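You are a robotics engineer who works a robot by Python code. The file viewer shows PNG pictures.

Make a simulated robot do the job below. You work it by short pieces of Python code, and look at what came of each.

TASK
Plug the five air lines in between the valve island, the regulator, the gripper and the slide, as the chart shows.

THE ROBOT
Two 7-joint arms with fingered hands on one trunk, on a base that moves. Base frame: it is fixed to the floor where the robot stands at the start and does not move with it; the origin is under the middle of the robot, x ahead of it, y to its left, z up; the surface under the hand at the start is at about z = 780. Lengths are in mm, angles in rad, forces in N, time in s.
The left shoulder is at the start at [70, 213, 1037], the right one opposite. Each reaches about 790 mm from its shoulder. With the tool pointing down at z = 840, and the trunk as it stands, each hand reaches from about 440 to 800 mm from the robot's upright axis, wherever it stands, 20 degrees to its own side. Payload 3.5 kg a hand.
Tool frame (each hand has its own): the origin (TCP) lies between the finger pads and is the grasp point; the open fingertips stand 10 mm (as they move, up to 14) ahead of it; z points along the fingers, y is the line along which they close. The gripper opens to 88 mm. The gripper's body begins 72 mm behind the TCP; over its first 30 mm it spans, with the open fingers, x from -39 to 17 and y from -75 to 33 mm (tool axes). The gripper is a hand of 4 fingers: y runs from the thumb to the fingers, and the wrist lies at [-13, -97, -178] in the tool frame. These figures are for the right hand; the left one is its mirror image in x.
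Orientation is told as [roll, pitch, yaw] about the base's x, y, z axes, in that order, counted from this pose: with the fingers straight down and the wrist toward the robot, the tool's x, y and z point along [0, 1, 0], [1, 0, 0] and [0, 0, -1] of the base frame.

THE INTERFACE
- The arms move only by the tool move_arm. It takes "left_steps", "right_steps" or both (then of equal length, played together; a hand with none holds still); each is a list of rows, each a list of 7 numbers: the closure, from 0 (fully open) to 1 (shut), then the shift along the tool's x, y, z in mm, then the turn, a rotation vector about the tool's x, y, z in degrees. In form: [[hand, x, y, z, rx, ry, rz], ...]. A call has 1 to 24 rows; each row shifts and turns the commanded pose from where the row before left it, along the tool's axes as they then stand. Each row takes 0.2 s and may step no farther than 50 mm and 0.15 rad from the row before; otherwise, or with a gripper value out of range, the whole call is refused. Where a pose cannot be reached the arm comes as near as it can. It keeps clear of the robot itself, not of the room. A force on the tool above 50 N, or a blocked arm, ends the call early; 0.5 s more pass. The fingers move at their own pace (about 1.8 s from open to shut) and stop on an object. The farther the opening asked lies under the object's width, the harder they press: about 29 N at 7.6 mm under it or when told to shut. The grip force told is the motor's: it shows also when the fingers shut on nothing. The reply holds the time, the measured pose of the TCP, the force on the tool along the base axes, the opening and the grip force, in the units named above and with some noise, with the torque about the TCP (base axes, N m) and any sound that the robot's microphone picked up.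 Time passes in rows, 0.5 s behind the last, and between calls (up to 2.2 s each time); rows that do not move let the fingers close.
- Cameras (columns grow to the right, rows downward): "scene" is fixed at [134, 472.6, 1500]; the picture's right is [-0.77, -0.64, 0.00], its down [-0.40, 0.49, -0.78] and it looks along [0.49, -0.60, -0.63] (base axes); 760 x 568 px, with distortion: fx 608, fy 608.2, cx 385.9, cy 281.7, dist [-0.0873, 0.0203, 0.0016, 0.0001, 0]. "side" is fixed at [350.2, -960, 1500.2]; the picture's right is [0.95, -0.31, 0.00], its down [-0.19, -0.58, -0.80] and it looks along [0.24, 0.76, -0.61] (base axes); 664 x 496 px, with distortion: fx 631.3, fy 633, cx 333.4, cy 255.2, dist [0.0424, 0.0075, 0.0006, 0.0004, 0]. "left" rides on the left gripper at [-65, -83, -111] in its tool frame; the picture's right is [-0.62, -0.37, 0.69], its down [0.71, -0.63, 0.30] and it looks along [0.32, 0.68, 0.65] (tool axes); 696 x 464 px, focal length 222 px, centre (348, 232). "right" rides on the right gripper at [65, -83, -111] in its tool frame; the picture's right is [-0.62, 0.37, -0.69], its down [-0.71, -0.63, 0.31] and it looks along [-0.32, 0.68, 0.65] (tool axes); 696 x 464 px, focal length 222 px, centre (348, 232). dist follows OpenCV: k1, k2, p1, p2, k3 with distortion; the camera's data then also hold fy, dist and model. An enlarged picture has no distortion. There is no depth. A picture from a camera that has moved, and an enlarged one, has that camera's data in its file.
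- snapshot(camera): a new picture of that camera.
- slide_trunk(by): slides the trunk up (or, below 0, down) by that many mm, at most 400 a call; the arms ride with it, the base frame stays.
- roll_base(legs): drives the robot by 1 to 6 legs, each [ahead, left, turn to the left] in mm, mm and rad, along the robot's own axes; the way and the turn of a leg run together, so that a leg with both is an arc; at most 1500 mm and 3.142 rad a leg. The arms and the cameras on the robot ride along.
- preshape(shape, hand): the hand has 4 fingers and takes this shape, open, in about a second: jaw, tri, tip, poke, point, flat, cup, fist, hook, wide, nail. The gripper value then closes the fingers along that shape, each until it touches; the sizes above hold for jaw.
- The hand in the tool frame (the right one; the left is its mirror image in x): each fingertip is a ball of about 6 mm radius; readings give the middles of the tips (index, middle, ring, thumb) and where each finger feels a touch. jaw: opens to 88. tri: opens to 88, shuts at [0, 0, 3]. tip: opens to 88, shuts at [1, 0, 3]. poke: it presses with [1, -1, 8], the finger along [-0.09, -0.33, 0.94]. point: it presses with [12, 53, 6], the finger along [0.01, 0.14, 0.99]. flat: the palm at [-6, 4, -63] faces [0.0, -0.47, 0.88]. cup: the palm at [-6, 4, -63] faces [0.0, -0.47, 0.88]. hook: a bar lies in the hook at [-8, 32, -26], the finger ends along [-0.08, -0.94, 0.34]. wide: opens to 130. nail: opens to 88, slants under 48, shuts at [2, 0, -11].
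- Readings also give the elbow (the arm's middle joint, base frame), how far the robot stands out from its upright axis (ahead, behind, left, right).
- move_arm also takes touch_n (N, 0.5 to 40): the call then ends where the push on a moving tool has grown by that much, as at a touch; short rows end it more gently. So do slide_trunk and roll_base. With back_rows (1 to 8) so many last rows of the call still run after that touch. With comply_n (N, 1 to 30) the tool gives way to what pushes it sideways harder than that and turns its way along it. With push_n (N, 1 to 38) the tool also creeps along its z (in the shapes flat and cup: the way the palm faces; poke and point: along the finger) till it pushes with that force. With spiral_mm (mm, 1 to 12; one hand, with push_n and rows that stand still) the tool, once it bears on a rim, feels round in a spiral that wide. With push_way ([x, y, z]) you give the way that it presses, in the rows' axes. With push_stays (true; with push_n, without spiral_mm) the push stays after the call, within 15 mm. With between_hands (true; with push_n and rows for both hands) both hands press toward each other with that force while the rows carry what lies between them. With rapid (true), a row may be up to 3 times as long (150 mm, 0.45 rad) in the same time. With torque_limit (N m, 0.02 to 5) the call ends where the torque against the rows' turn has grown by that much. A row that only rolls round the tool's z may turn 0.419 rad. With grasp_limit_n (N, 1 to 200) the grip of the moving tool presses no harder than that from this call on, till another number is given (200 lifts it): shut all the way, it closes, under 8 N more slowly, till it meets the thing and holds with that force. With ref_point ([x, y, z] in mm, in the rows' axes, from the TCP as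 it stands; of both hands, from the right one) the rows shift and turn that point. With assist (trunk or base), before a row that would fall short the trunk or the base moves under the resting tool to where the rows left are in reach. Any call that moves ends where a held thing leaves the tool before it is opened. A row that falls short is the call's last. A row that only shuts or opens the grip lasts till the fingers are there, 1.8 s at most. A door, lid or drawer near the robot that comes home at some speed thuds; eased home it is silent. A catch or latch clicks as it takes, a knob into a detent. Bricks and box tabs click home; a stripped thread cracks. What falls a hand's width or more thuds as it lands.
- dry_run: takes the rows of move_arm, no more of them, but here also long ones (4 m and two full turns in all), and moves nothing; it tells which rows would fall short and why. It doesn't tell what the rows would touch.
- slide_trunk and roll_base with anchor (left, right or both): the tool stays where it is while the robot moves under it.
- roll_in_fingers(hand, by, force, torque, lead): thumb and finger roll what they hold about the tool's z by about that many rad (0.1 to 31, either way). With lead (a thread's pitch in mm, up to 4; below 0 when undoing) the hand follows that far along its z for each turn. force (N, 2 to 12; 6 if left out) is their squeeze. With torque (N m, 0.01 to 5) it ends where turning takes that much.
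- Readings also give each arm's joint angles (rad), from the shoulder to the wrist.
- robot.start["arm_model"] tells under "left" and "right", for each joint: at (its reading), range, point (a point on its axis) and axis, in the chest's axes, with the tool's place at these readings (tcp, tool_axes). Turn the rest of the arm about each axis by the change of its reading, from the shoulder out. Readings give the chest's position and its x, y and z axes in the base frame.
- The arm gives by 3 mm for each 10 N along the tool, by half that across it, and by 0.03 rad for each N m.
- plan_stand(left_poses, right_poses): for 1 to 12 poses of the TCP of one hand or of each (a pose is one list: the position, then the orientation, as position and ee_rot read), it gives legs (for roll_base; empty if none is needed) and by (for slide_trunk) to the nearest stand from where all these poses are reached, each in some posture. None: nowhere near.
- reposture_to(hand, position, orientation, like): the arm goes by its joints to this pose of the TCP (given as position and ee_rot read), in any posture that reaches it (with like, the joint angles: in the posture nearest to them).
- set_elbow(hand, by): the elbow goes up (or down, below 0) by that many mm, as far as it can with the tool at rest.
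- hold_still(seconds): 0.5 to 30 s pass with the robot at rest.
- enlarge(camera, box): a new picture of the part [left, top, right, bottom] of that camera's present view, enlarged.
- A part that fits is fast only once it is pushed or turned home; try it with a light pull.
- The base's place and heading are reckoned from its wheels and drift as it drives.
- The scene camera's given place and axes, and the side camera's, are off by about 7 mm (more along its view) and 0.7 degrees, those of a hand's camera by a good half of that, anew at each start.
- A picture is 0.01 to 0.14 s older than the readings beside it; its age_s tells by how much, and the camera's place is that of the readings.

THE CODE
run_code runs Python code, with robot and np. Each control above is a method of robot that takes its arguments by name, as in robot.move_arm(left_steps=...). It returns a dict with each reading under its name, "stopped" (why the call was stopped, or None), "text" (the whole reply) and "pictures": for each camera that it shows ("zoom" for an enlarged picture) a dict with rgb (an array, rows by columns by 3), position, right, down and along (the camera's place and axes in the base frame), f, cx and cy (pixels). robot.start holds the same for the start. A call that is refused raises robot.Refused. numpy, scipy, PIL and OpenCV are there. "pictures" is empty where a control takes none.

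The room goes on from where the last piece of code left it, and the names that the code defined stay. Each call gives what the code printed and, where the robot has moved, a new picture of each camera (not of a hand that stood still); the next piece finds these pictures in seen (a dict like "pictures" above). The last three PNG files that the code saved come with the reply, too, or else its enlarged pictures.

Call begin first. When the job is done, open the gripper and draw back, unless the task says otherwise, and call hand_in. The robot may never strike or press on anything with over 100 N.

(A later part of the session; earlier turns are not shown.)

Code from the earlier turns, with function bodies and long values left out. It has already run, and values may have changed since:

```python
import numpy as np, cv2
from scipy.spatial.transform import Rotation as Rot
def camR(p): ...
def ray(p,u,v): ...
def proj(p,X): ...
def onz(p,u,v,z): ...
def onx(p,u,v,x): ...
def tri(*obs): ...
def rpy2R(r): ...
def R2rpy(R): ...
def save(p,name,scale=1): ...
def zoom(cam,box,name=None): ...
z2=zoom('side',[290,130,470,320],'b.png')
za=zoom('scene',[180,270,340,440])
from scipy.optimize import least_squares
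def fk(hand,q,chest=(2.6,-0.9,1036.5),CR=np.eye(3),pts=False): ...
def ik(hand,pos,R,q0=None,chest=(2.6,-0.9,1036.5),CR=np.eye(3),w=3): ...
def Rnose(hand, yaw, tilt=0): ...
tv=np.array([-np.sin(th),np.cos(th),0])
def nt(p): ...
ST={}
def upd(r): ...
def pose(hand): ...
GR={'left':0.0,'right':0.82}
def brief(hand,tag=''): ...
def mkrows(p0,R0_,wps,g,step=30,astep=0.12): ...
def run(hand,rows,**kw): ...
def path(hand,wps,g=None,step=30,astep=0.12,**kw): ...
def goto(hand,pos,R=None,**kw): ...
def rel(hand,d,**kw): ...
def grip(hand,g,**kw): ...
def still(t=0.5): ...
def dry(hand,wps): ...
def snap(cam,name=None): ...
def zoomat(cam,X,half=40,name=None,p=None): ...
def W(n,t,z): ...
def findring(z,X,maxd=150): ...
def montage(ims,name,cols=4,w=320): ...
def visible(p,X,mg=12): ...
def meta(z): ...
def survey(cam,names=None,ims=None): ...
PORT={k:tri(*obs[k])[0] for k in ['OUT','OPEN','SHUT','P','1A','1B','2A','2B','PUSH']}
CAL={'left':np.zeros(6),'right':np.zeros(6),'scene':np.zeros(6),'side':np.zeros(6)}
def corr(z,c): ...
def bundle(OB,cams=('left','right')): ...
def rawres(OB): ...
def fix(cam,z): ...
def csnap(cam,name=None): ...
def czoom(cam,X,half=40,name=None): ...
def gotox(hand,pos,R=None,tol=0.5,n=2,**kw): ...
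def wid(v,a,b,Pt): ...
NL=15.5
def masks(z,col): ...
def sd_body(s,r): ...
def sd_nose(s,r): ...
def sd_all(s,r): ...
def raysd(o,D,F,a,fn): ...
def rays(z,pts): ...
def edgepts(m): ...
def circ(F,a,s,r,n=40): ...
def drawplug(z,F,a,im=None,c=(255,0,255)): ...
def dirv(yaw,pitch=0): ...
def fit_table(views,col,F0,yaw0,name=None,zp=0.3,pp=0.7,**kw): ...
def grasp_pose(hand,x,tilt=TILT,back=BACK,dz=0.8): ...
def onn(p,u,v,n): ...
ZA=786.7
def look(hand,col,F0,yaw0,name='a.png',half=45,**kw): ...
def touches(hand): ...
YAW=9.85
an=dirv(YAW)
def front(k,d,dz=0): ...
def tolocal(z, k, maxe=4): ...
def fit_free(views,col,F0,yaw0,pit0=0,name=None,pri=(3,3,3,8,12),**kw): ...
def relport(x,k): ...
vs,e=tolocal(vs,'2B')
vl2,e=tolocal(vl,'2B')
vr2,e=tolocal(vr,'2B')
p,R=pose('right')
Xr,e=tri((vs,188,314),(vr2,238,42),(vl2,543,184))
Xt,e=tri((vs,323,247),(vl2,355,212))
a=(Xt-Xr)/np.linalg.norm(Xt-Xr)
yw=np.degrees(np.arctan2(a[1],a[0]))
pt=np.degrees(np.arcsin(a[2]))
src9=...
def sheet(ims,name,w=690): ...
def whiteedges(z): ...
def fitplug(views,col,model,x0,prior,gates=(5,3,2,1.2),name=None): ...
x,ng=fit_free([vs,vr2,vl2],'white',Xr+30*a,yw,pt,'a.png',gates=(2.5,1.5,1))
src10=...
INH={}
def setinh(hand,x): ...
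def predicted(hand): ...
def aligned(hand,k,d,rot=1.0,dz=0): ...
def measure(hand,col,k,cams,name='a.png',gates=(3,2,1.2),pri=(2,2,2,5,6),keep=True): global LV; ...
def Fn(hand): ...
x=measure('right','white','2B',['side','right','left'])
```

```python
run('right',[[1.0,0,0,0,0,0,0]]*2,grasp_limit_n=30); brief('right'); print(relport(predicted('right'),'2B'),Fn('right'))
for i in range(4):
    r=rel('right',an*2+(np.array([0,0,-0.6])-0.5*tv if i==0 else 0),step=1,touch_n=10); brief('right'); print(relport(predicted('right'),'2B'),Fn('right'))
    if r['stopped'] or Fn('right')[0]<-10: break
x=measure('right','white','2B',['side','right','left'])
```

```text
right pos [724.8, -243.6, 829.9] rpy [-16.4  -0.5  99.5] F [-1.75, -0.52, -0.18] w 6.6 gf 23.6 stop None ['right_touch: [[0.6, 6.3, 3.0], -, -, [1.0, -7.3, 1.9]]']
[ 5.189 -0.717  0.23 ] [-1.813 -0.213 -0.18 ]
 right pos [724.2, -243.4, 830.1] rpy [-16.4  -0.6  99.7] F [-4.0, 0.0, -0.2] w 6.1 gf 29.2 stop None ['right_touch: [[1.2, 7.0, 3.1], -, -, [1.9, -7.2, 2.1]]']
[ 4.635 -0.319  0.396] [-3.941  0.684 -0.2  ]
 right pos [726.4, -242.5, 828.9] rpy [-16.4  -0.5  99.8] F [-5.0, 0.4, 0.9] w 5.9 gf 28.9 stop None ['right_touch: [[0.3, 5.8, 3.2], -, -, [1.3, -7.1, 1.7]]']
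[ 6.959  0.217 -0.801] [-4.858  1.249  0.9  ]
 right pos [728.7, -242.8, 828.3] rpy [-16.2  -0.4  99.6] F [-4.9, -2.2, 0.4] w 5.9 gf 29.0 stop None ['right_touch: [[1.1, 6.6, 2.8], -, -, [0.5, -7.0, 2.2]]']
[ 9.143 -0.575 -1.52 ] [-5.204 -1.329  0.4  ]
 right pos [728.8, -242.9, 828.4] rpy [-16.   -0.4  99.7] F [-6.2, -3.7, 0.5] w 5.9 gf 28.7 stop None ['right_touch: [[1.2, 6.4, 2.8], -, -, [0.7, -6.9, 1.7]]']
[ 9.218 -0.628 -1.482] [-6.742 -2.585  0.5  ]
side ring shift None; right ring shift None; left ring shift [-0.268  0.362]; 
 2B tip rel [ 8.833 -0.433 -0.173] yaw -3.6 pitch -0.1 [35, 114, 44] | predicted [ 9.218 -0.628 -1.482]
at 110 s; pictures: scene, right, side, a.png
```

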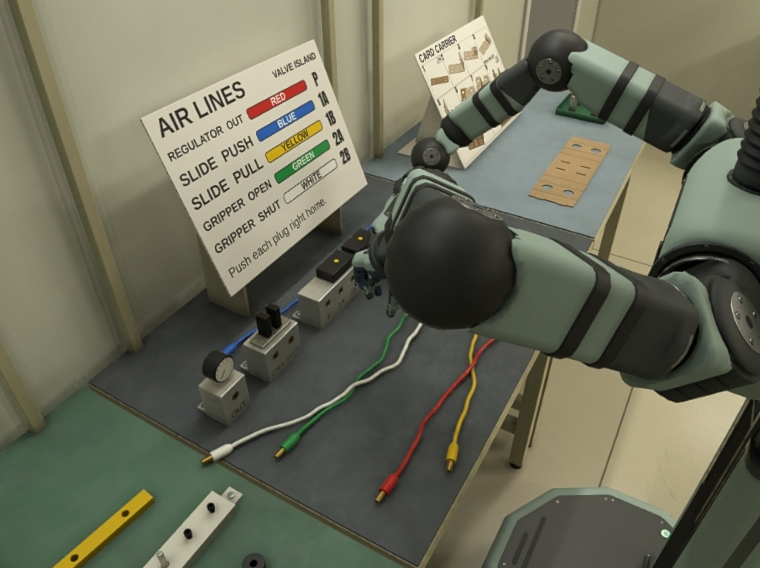

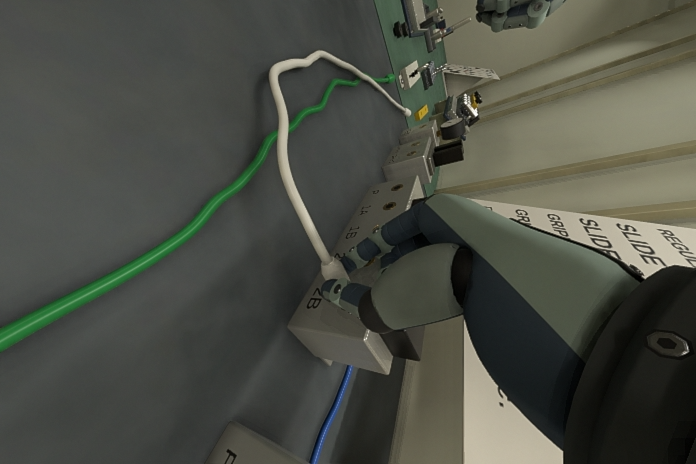

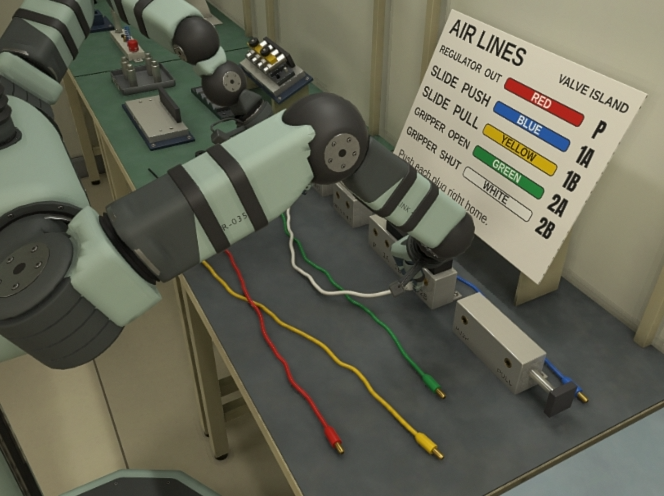

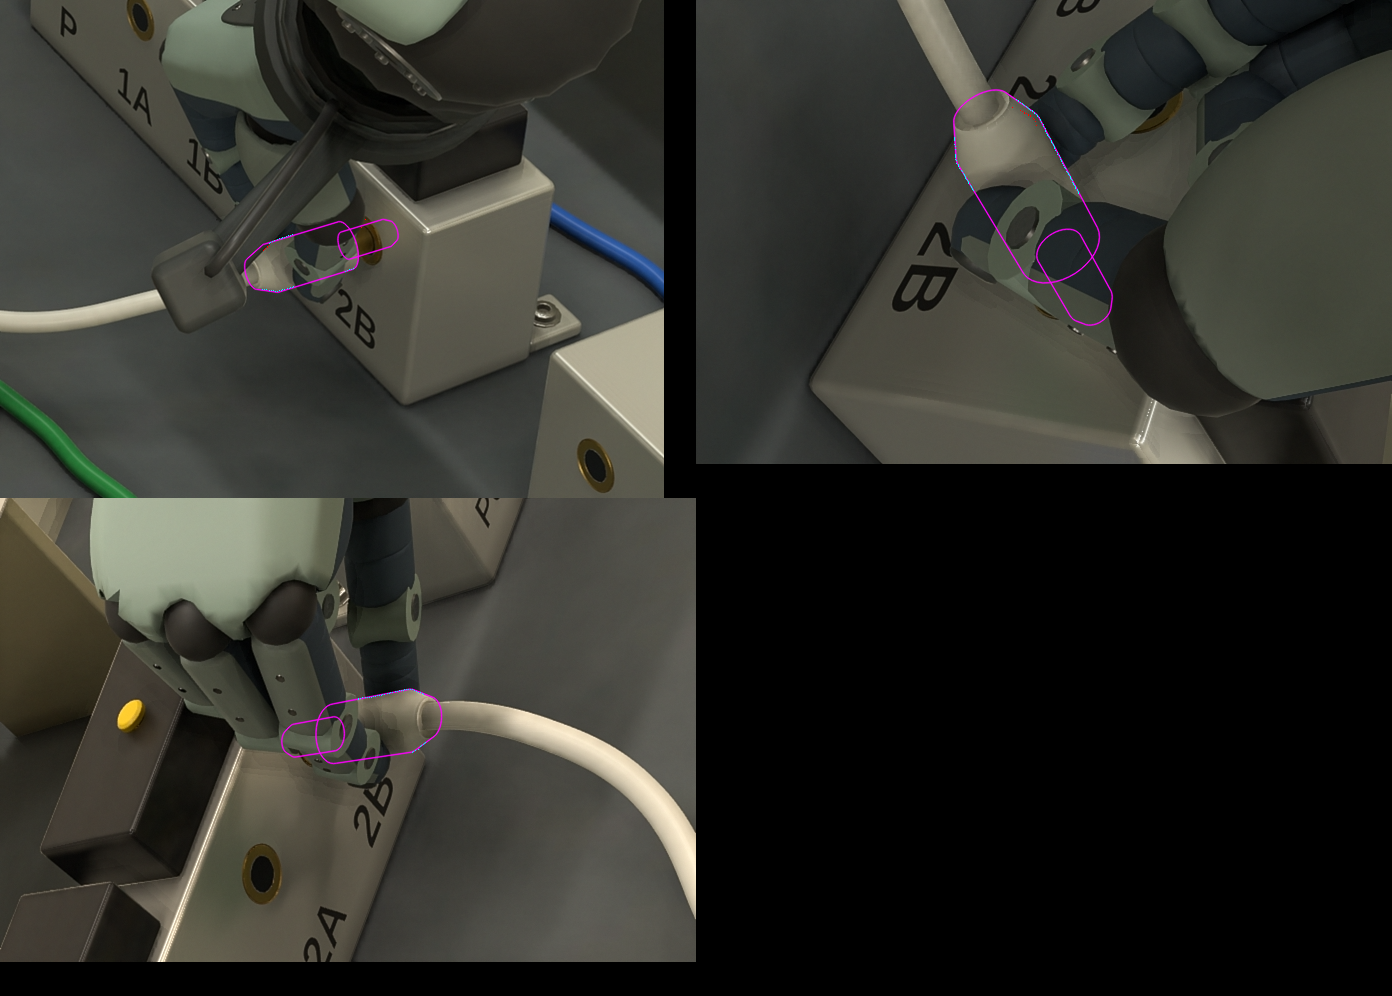

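```python
for i in range(6):
    f=Fn('right'); lat=np.clip(f[1]*0.25,-1,1)*np.cross([0,0,1],an)+np.clip(f[2]*0.25,-1,1)*np.array([0,0,1])
    r=rel('right',an*2+lat,step=1,touch_n=12); brief('right'); print(relport(predicted('right'),'2B'),Fn('right'))
    if r['stopped'] or Fn('right')[0]<-18: break
print(ST['text'][-400:])
x=measure('right','white','2B',['side','right','left'])
```

```text
right pos [730.6, -242.0, 827.5] rpy [-16.   -0.3  99.6] F [-9.7, -4.0, 0.7] w 5.9 gf 29.1 stop None ['right_touch: [[1.2, 6.1, 2.8], -, -, [1.1, -6.9, 2.6]]']
[10.753  0.111 -1.102] [-10.241  -2.282   0.7  ]
 right pos [731.2, -242.2, 828.6] rpy [-15.9  -0.3  99.8] F [-10.9, -4.1, -0.1] w 5.9 gf 28.2 stop None ['right_touch: [[0.8, 5.7, 3.5], -, -, [2.5, -7.2, 2.3]]']
[11.31  -0.127 -0.032] [-11.441  -2.175  -0.1  ]
 right pos [732.9, -243.3, 829.8] rpy [-15.8  -0.4  99.8] F [-13.4, -2.8, 0.0] w 5.9 gf 29.3 stop None ['right_touch: [[1.1, 6.0, 3.4], -, -, [1.6, -7.6, 2.3]]']
[12.791 -1.466  1.104] [-13.681  -0.466   0.   ]
 right pos [733.2, -243.0, 829.6] rpy [-15.8  -0.4  99.8] F [-14.8, -2.3, 0.5] w 6.0 gf 29.4 stop None ['right_touch: [[0.8, 6.9, 3.5], -, [-31.6, 13.7, -29.3], [1.3, -6.4, 2.3]]']
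[13.137 -1.222  0.904] [-14.975   0.266   0.5  ]
 right pos [735.7, -241.5, 828.6] rpy [-16.1  -0.6 100.1] F [-18.5, -3.2, 0.1] w 6.0 gf 28.6 stop None ['right_touch: [[0.6, 4.9, 3.2], -, [-29.3, 13.8, -28.3], [0.5, -8.2, 1.8]]', 'heard: snap']
[15.891 -0.007  0.05 ] [-18.775   0.012   0.1  ]
, 1.267, -0.801, -0.304, -1.271]
right_elbow: [523.5, -408.0, 1192.8]
right joints allow a turn about the tool's z of: [2.967, -2.967]
trunk travel left (down, up): [-668.0, 172.0]
robot x, y, heading: [141.6, -259.9, 0.18]
stands out: [614.0, 265.0, 473.0, 281.0]
chest position: [140.4, -260.6, 1103.8]
chest axes: [[0.9851, 0.1717, 0.0], [-0.1717, 0.9851, -0.0004], [0.0, 0.0004, 1.0]]
heard: snap
side ring shift None; right ring shift None; left ring shift [-0.662  0.226]; 
 2B tip rel [14.752 -0.113 -0.016] yaw -1.5 pitch -0.6 [30, 117, 34] | predicted [15.891 -0.007  0.05 ]
at 115 s; pictures: scene, right, side, a.png
```

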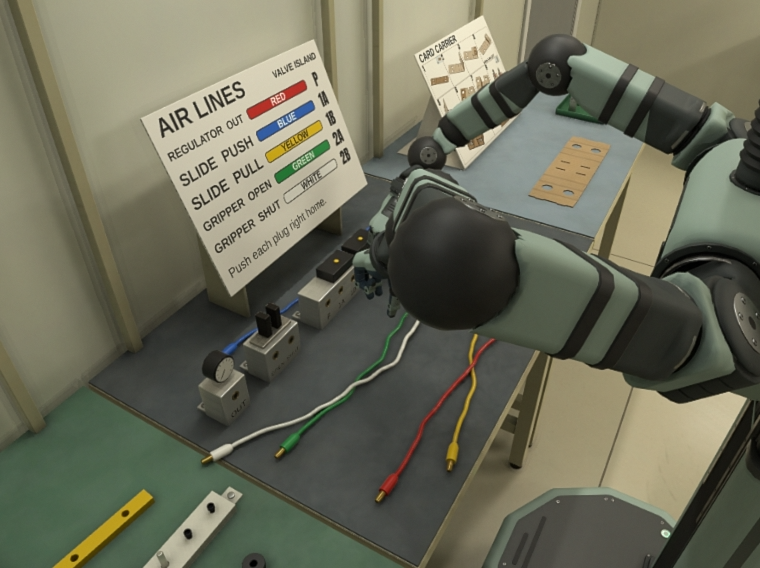

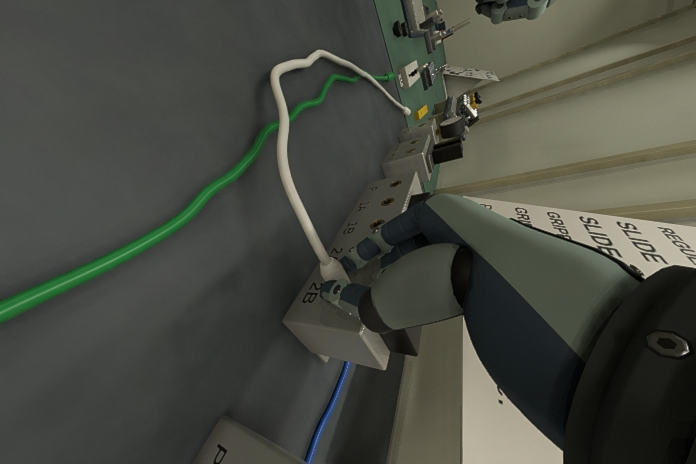

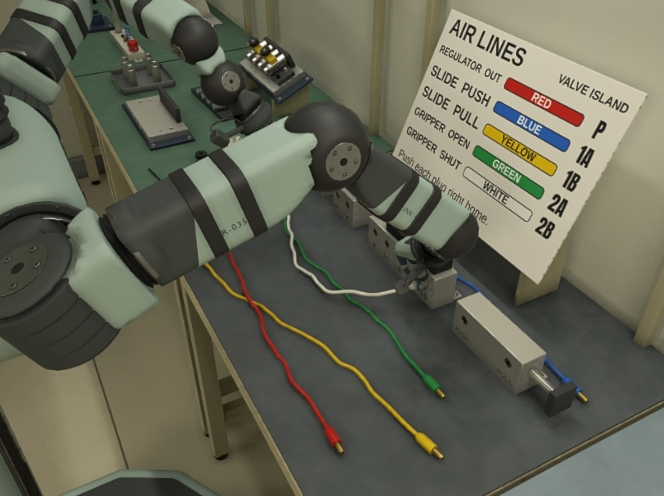

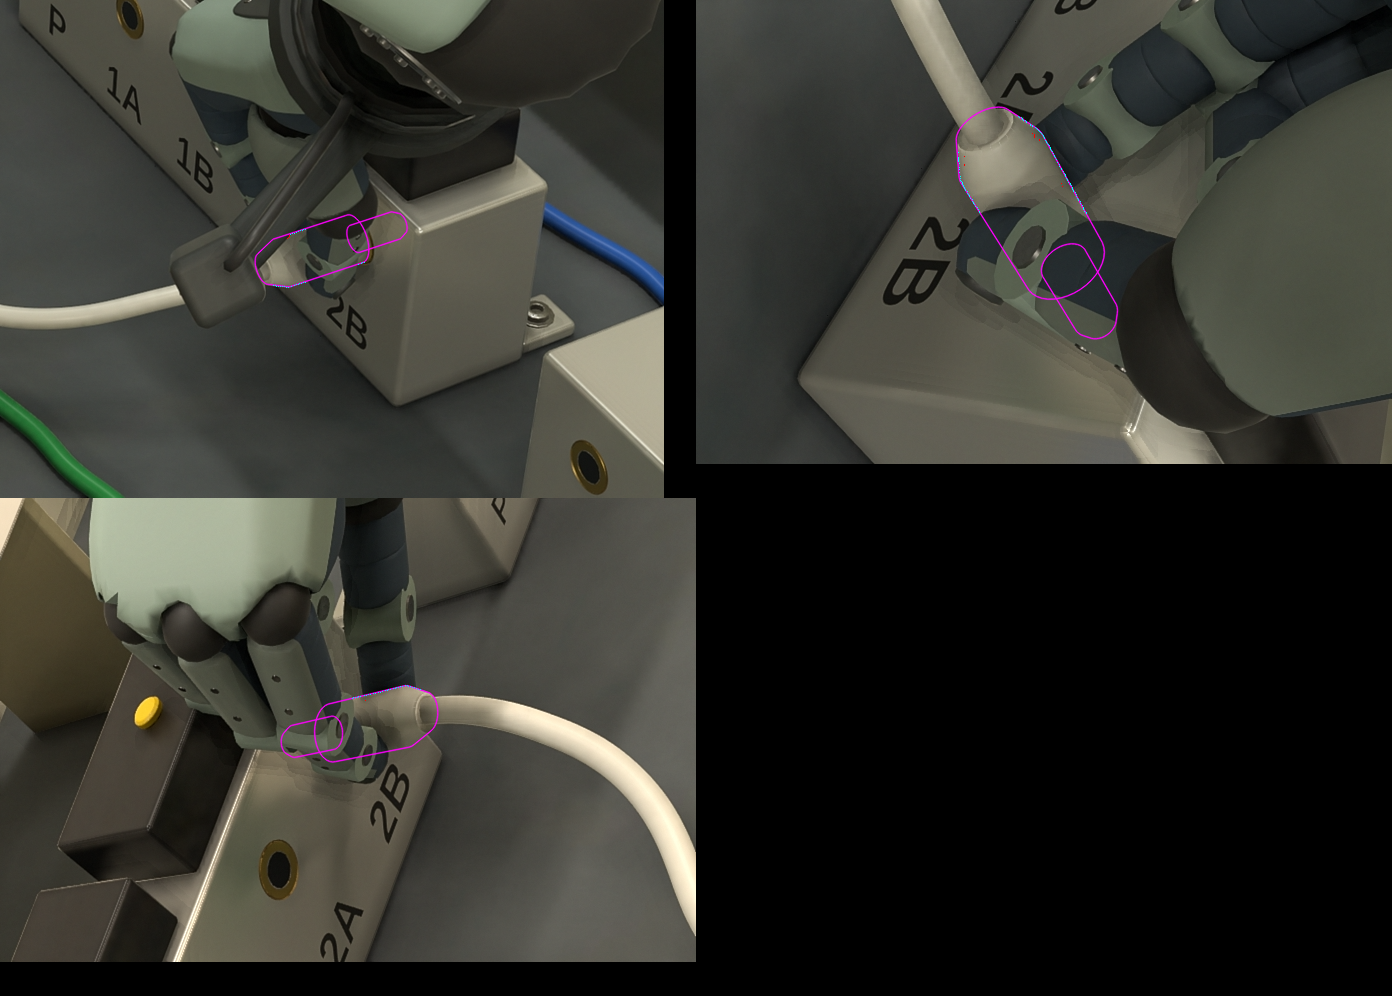

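```python
def pulltest(hand,k,F=3.0):
    for i in range(10):
        f=Fn(hand)[0]
        if f>F: break
        rel(hand,-an*float(np.clip((F+0.5-f)*0.3,0.7,3)),step=1); still(); print('  pull',Fn(hand),relport(predicted(hand),k),[l for l in ST['text'].split('\n') if 'heard' in l])
        if relport(predicted(hand),k)[0]<11: print('CAME OUT?'); break
    rel(hand,an*1.2,step=1); still(); print('  rest',Fn(hand))
pulltest('right','2B')
grip('right',0.70); brief('right')
path('right',[(pose('right')[0]-6*an+[0,0,25],None),(pose('right')[0]-35*an+[0,0,70],None)],step=10); still(); brief('right')
V=[czoom('right',front('2B',10),40),czoom('side',front('2B',10),42),czoom('left',front('2B',10),40)]
x,ng=fit_free(V,'white',front('2B',0.5),YAW,0,'a.png',gates=(2.5,1.5,1)); print(relport(x,'2B'),x[3:],ng)
```

```text
pull [-11.612   0.402  -1.84 ] [14.65  -0.272  0.312] []
  pull [-5.945  1.418 -1.13 ] [14.208 -0.549  0.366] []
  pull [-0.078  1.536 -0.33 ] [12.931 -0.9    0.339] []
  pull [ 3.32   1.058 -1.33 ] [12.517 -2.231  1.124] []
  rest [ 2.003  1.479 -2.43 ]
 right pos [732.7, -244.0, 829.2] rpy [-16.4  -0.4  99.7] F [-0.49, -0.2, -0.93] w 28.0 gf 0.1 stop None ['right_touch: [-, -, [-31.3, 23.1, -27.5], -]']
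 right pos [697.9, -248.4, 900.1] rpy [-16.2  -0.3  99.6] F [-0.38, -0.28, 0.14] w 27.5 gf 0.1 stop None []
[12.422 -1.874  0.66 ] [ 9.738 -1.3  ] [237, 31, 73]
at 126 s; pictures: scene, right, side, a.png
```

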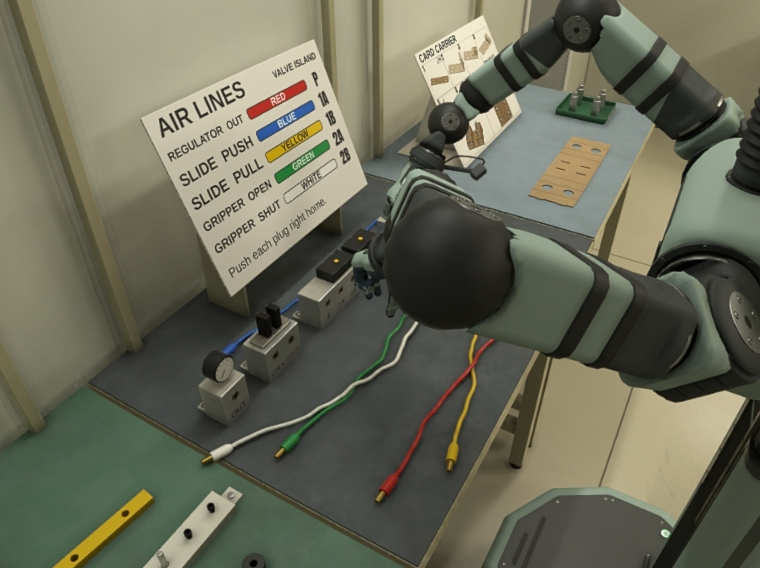

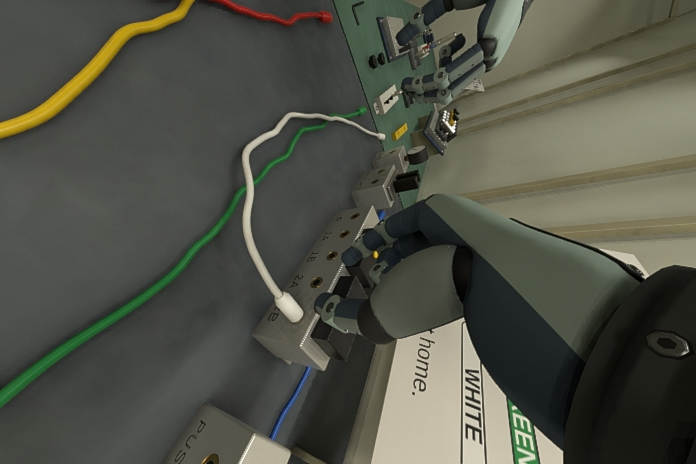

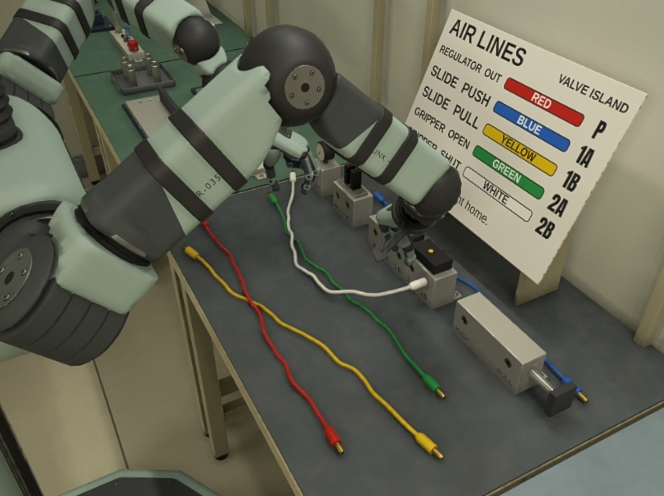

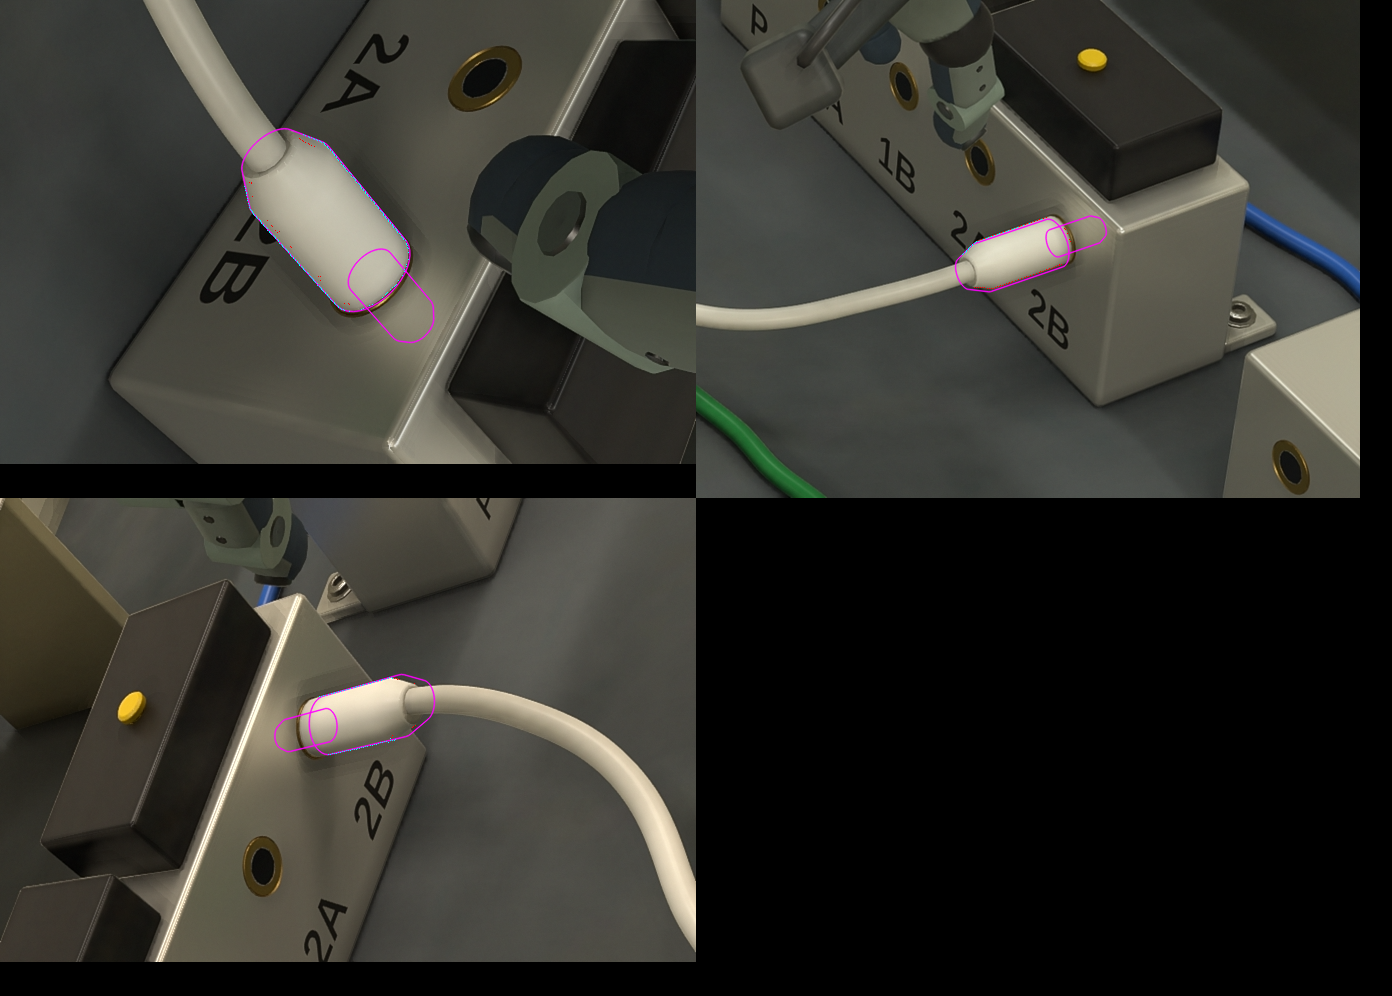

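```python
goto('right',W(560,-520,950),Rnose('right',-50,10))
sc=csnap('scene'); a_=onz(sc,205,461,ZA); b_=onz(sc,231,447,ZA); d=(a_-b_)/np.linalg.norm(a_-b_); y0=np.degrees(np.arctan2(d[1],d[0])); F0=a_-NL*d; print(nt(F0),y0)
upd(robot.preshape(shape='tip',hand='left')); GR['left']=0.66
TILT=33
R=Rnose('left',y0,TILT)
wl=[(W(580,20,900),Rnose('left',80,20)),(F0-15*d+[0,0,50],R)]
print(dry('left',wl)); path('left',wl); brief('left')
xw=look('left','white',F0,y0)
```

```text
[676.99  109.291 786.7  ] 76.75899661943794
every row is in reach
left fingertips at the last pose, as now bent (base frame): [[690.0, 201.0, 832.0], [638.0, 198.0, 871.0], [637.0, 204.0, 886.0], [596.0, 223.0, 834.0]]
 left pos [644.4, 211.0, 832.9] rpy [ 32.8   0.1 -13.5] F [0.4, -0.7, 0.6] w 30.0 gf 0.0 stop None []
white F [650.188 228.463 786.607] nt [679.982 112.089 786.607] yaw 75.5 pitch -0.5 good [234]
at 133 s; pictures: scene, right, left, side, a.png
```

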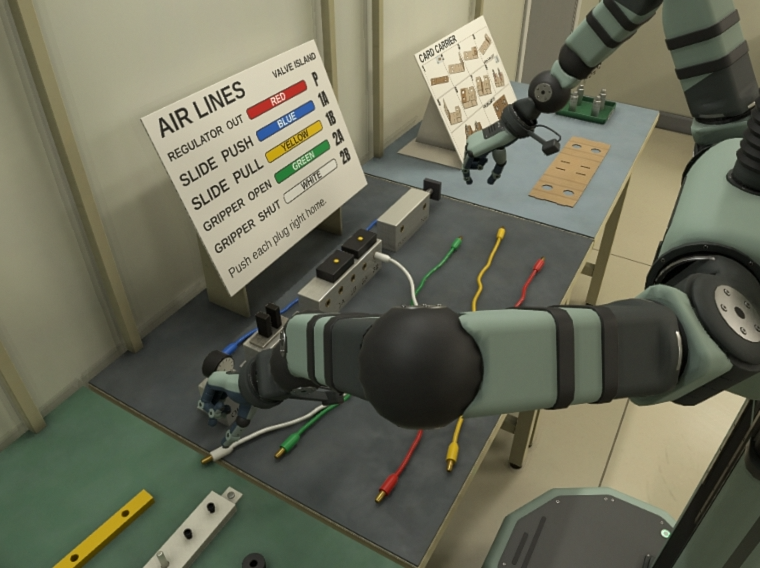

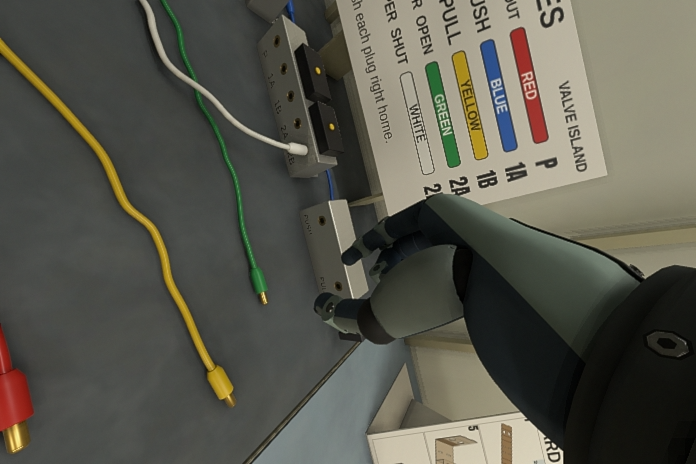

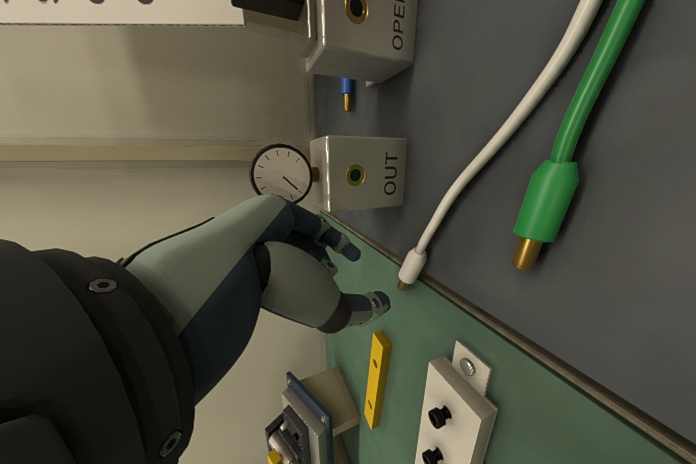

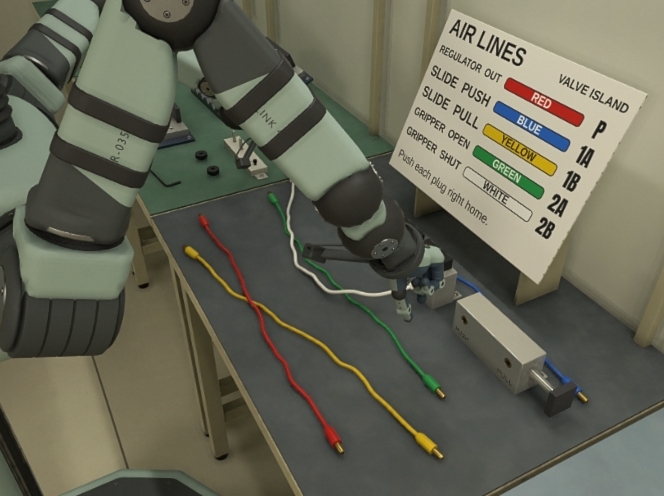

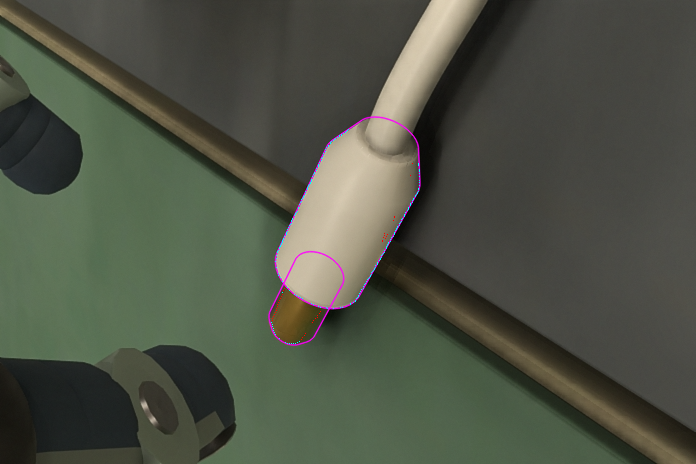

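```python
lc=csnap('left')
for u,v in [(407,138),(404,205),(326,137),(331,211)]: print(nt(onn(lc,u,v,698.3)))
A_=corr(za,CAL['scene']); B_=corr(z2,CAL['side'])
for n,a,b in [('jaw OPEN top front right',(416,150),(247,99)),('jaw SHUT top front right',(449,121),(263,113)),('jaw SHUT top front left',(433,134),(254,104)),('gauge centre',(265,330),(175,56)),('block top front right',(511,175),(260,184)),('reg top front right',(332,349),(180,109))]:
    X,e=tri((A_,*a),(B_,*b)); print(n,nt(X),e)
```

```text
[698.3     5.887 782.052]
[698.3    56.764 780.401]
[698.3     7.299 845.614]
[698.3    56.057 843.695]
jaw OPEN top front right [711.243 -76.81  889.093] [0.1, 0.1]
jaw SHUT top front right [ 710.942 -100.6    889.253] [0.3, 0.3]
jaw SHUT top front left [710.436 -88.284 890.691] [0.2, 0.2]
gauge centre [707.835  32.677 873.475] [0.2, 0.2]
block top front right [ 696.61  -122.862  844.996] [0.6, 0.6]
reg top front right [698.732   6.479 841.923] [0.3, 0.3]
at 133 s; pictures: none, as the robot has not moved
```

```python
src11=r'''
def pick(hand,col,x,tilt,back=15,op=0.68,limit=12,lift=48):
    p,R=grasp_pose(hand,x,tilt=tilt,back=back,dz=0)
    r=goto(hand,p+[0,0,35],R,g=op); r=goto(hand,p+[0,0,13],R,step=5,touch_n=4)
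    if r['stopped']: brief(hand,'early touch'); return None
    x=look(hand,col,x[:3],x[3],'a.png',half=50,gates=(4,2,1.2))
    p,R=grasp_pose(hand,x,tilt=tilt,back=back,dz=0)
    goto(hand,p+[0,0,10],R)
    r=goto(hand,p+[0,0,-5],R,step=2,touch_n=3); brief(hand,'down'); print('aim',p)
    if not r['stopped'] or abs(pose(hand)[0][2]-p[2])>2.8: print('unexpected height'); return None
    return x
def close_lift(hand,x,limit=12,lift=48):
    dn=list(map(float,pose(hand)[1].T@np.array([0,0,-1.])))
    run(hand,[[1.0,0,0,0,0,0,0]]*6,push_n=3,push_way=dn,grasp_limit_n=limit); brief(hand,'shut')
    setinh(hand,x); INH[hand][0][1]=-1.0; print('in hand',INH[hand])
    if lift: rel(hand,[0,0,lift],step=6); still(); brief(hand,'lifted')
def ownfit(hand,col,name='b.png',extra=(),gates=(4,2.5,1.2)):
    x0=predicted(hand); V=[czoom(hand,x0[:3]-12*dirv(x0[3],x0[4]),50)]+[czoom(c,x0[:3]-8*dirv(x0[3],x0[4]),42) for c in extra]
    p,R=pose(hand); f0,a0=INH[hand]; s0=(np.array([0,0,3])-f0)@a0; G0=f0+s0*a0
    def model(q,i):
        a=Rot.from_rotvec([0,q[3],0]).apply(Rot.from_rotvec(np.cross(a0,[0,1,0])*q[4]).apply(a0)); return p+R@(G0+q[:3]-s0*a),R@a
    best=None
    for st in (-0.15,0,0.15):
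        q,ng=fitplug(V,col,model,[0,0,0,st,0],[2,1,1.2,0.25,0.06],gates=gates)
        if best is None or sum(ng)>sum(best[1]): best=(q,ng)
    q,ng=best; F,a=model(q,0); x=np.r_[F,np.degrees(np.arctan2(a[1],a[0])),np.degrees(np.arcsin(a[2]))]
    sheet([drawplug(z,F,a) for z in V],name); setinh(hand,x); print('own fit',q,ng,'yaw,pitch',x[3:],INH[hand]); return x
'''
open('h11.py','w').write(src11); exec(src11)
x=pick('left','white',xw,18,op=0.70)
if x is not None:
    close_lift('left',x); ownfit('left','white')
```

```text
white F [648.494 229.378 786.503] nt [678.473 113.283 786.503] yaw 76.3 pitch 0.1 good [184]
STOPPED stopped in row 8 (left hand): the force on the tool changed by as much as was asked; the commanded pose now lies on the row's line, as far along as the tool got
down left pos [645.7, 213.6, 790.4] rpy [ 18.1  -0.2 -14. ] F [-0.4, -0.4, 1.1] w 26.6 gf 0.0 stop stopped in row 8 (left hand): the force on the tool changed by as much as was asked; the commanded pose now lies on the row's line, as far along as the tool got ['left_touch: [[-3.9, 20.7, 10.3], -, -, -]']
aim [644.716 213.906 789.334]
shut left pos [646.0, 214.1, 790.7] rpy [ 18.1  -0.2 -13.9] F [0.58, -0.38, 2.79] w 6.9 gf 12.1 stop None ['left_touch: [[-1.3, 8.6, 5.3], -, -, [-0.6, -6.2, 1.8]]']
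in hand (array([13.362, -1.   ,  8.779]), array([ 0.951, -0.003,  0.309]))
lifted left pos [646.0, 216.6, 839.4] rpy [ 18.1  -0.1 -13.9] F [0.17, 0.32, -0.54] w 7.4 gf 6.0 stop None ['left_touch: [[0.4, 5.8, 3.7], -, -, [-0.1, -7.5, 2.9]]']
own fit [ 0.379 -0.253 -0.016  0.07   0.013] [126] yaw,pitch [75.548  4.074] (array([14.02 , -1.068,  7.793]), array([0.97 , 0.009, 0.242]))
at 143 s; pictures: scene, left, side, a.png, b.png
```

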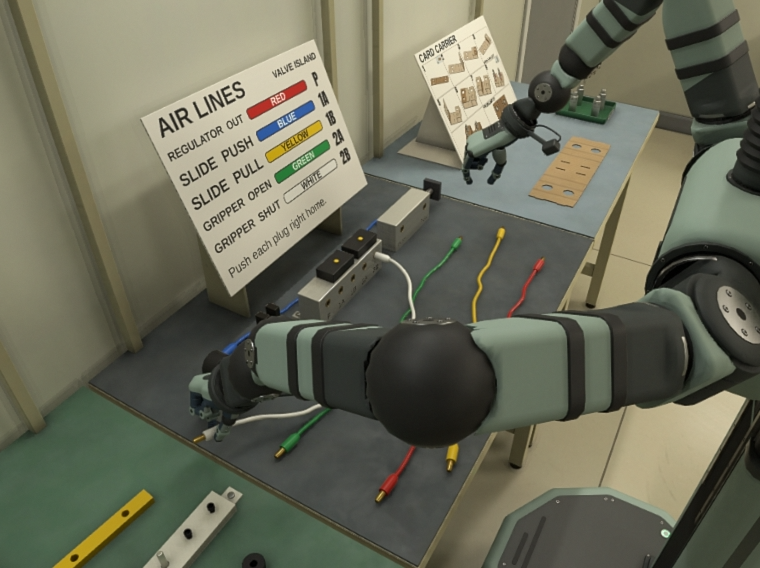

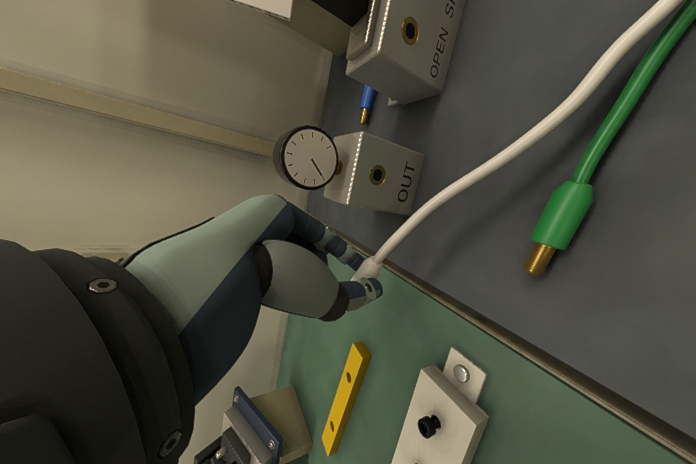

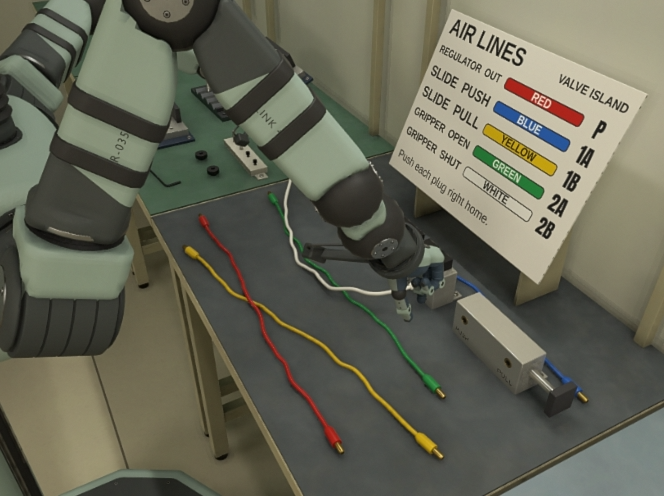

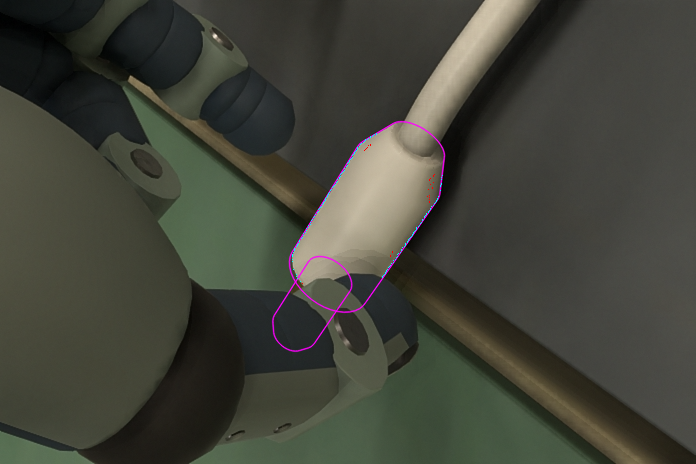

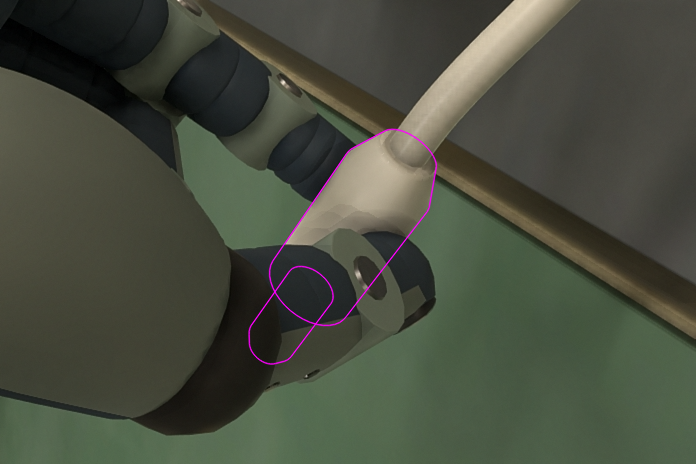

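```python
run('left',[[1.0,0,0,0,0,0,0]]*2,grasp_limit_n=14); brief('left')
path('left',[(W(620,80,860),Rnose('left',60,18)),(W(600,0,865),Rnose('left',30,18)),(W(615,-80,850),Rnose('left',YAW,18)),(front('SHUT',58,4),Rnose('left',YAW,18))],step=18,astep=0.08); still(); brief('left')
wr=[(W(575,-330,920),Rnose('right',-50,0))]
print(dry('right',wr)); path('right',wr); still()
ownfit('left','white',name='b.png')
x=measure('left','white','SHUT',['scene','left','right'])
```

```text
left pos [646.0, 216.6, 839.3] rpy [ 18.1  -0.1 -13.9] F [-0.2, 0.11, 0.09] w 7.8 gf 6.1 stop None ['left_touch: [[-1.1, 6.0, 3.8], -, -, [-1.3, -5.7, 2.9]]']
 left pos [646.4, 6.9, 826.2] rpy [ 18.   -0.1 -79.9] F [0.22, 0.38, -0.22] w 7.8 gf 6.3 stop None ['left_touch: [[-1.7, 6.1, 4.3], -, -, [-0.8, -7.3, 3.8]]']
every row is in reach
right fingertips at the last pose, as now bent (base frame): [[639.0, -215.0, 917.0], [626.0, -234.0, 960.0], [633.0, -247.0, 966.0], [609.0, -240.0, 918.0]]
own fit [-0.905  0.189  0.154 -0.01  -0.014] [115] yaw,pitch [10.358  3.43 ] (array([13.078, -1.088,  8.093]), array([ 0.968, -0.005,  0.252]))
scene ring shift [-0.161  0.063]; left ring shift None; right ring shift [-0.532 -0.736]; 
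 SHUT tip rel [-29.337  -1.491  -1.149] yaw 1.2 pitch 3.1 [43, 122, 84] | predicted [-28.892  -1.817  -0.866]
at 151 s; pictures: scene, right, left, side, b.png, a.png
```

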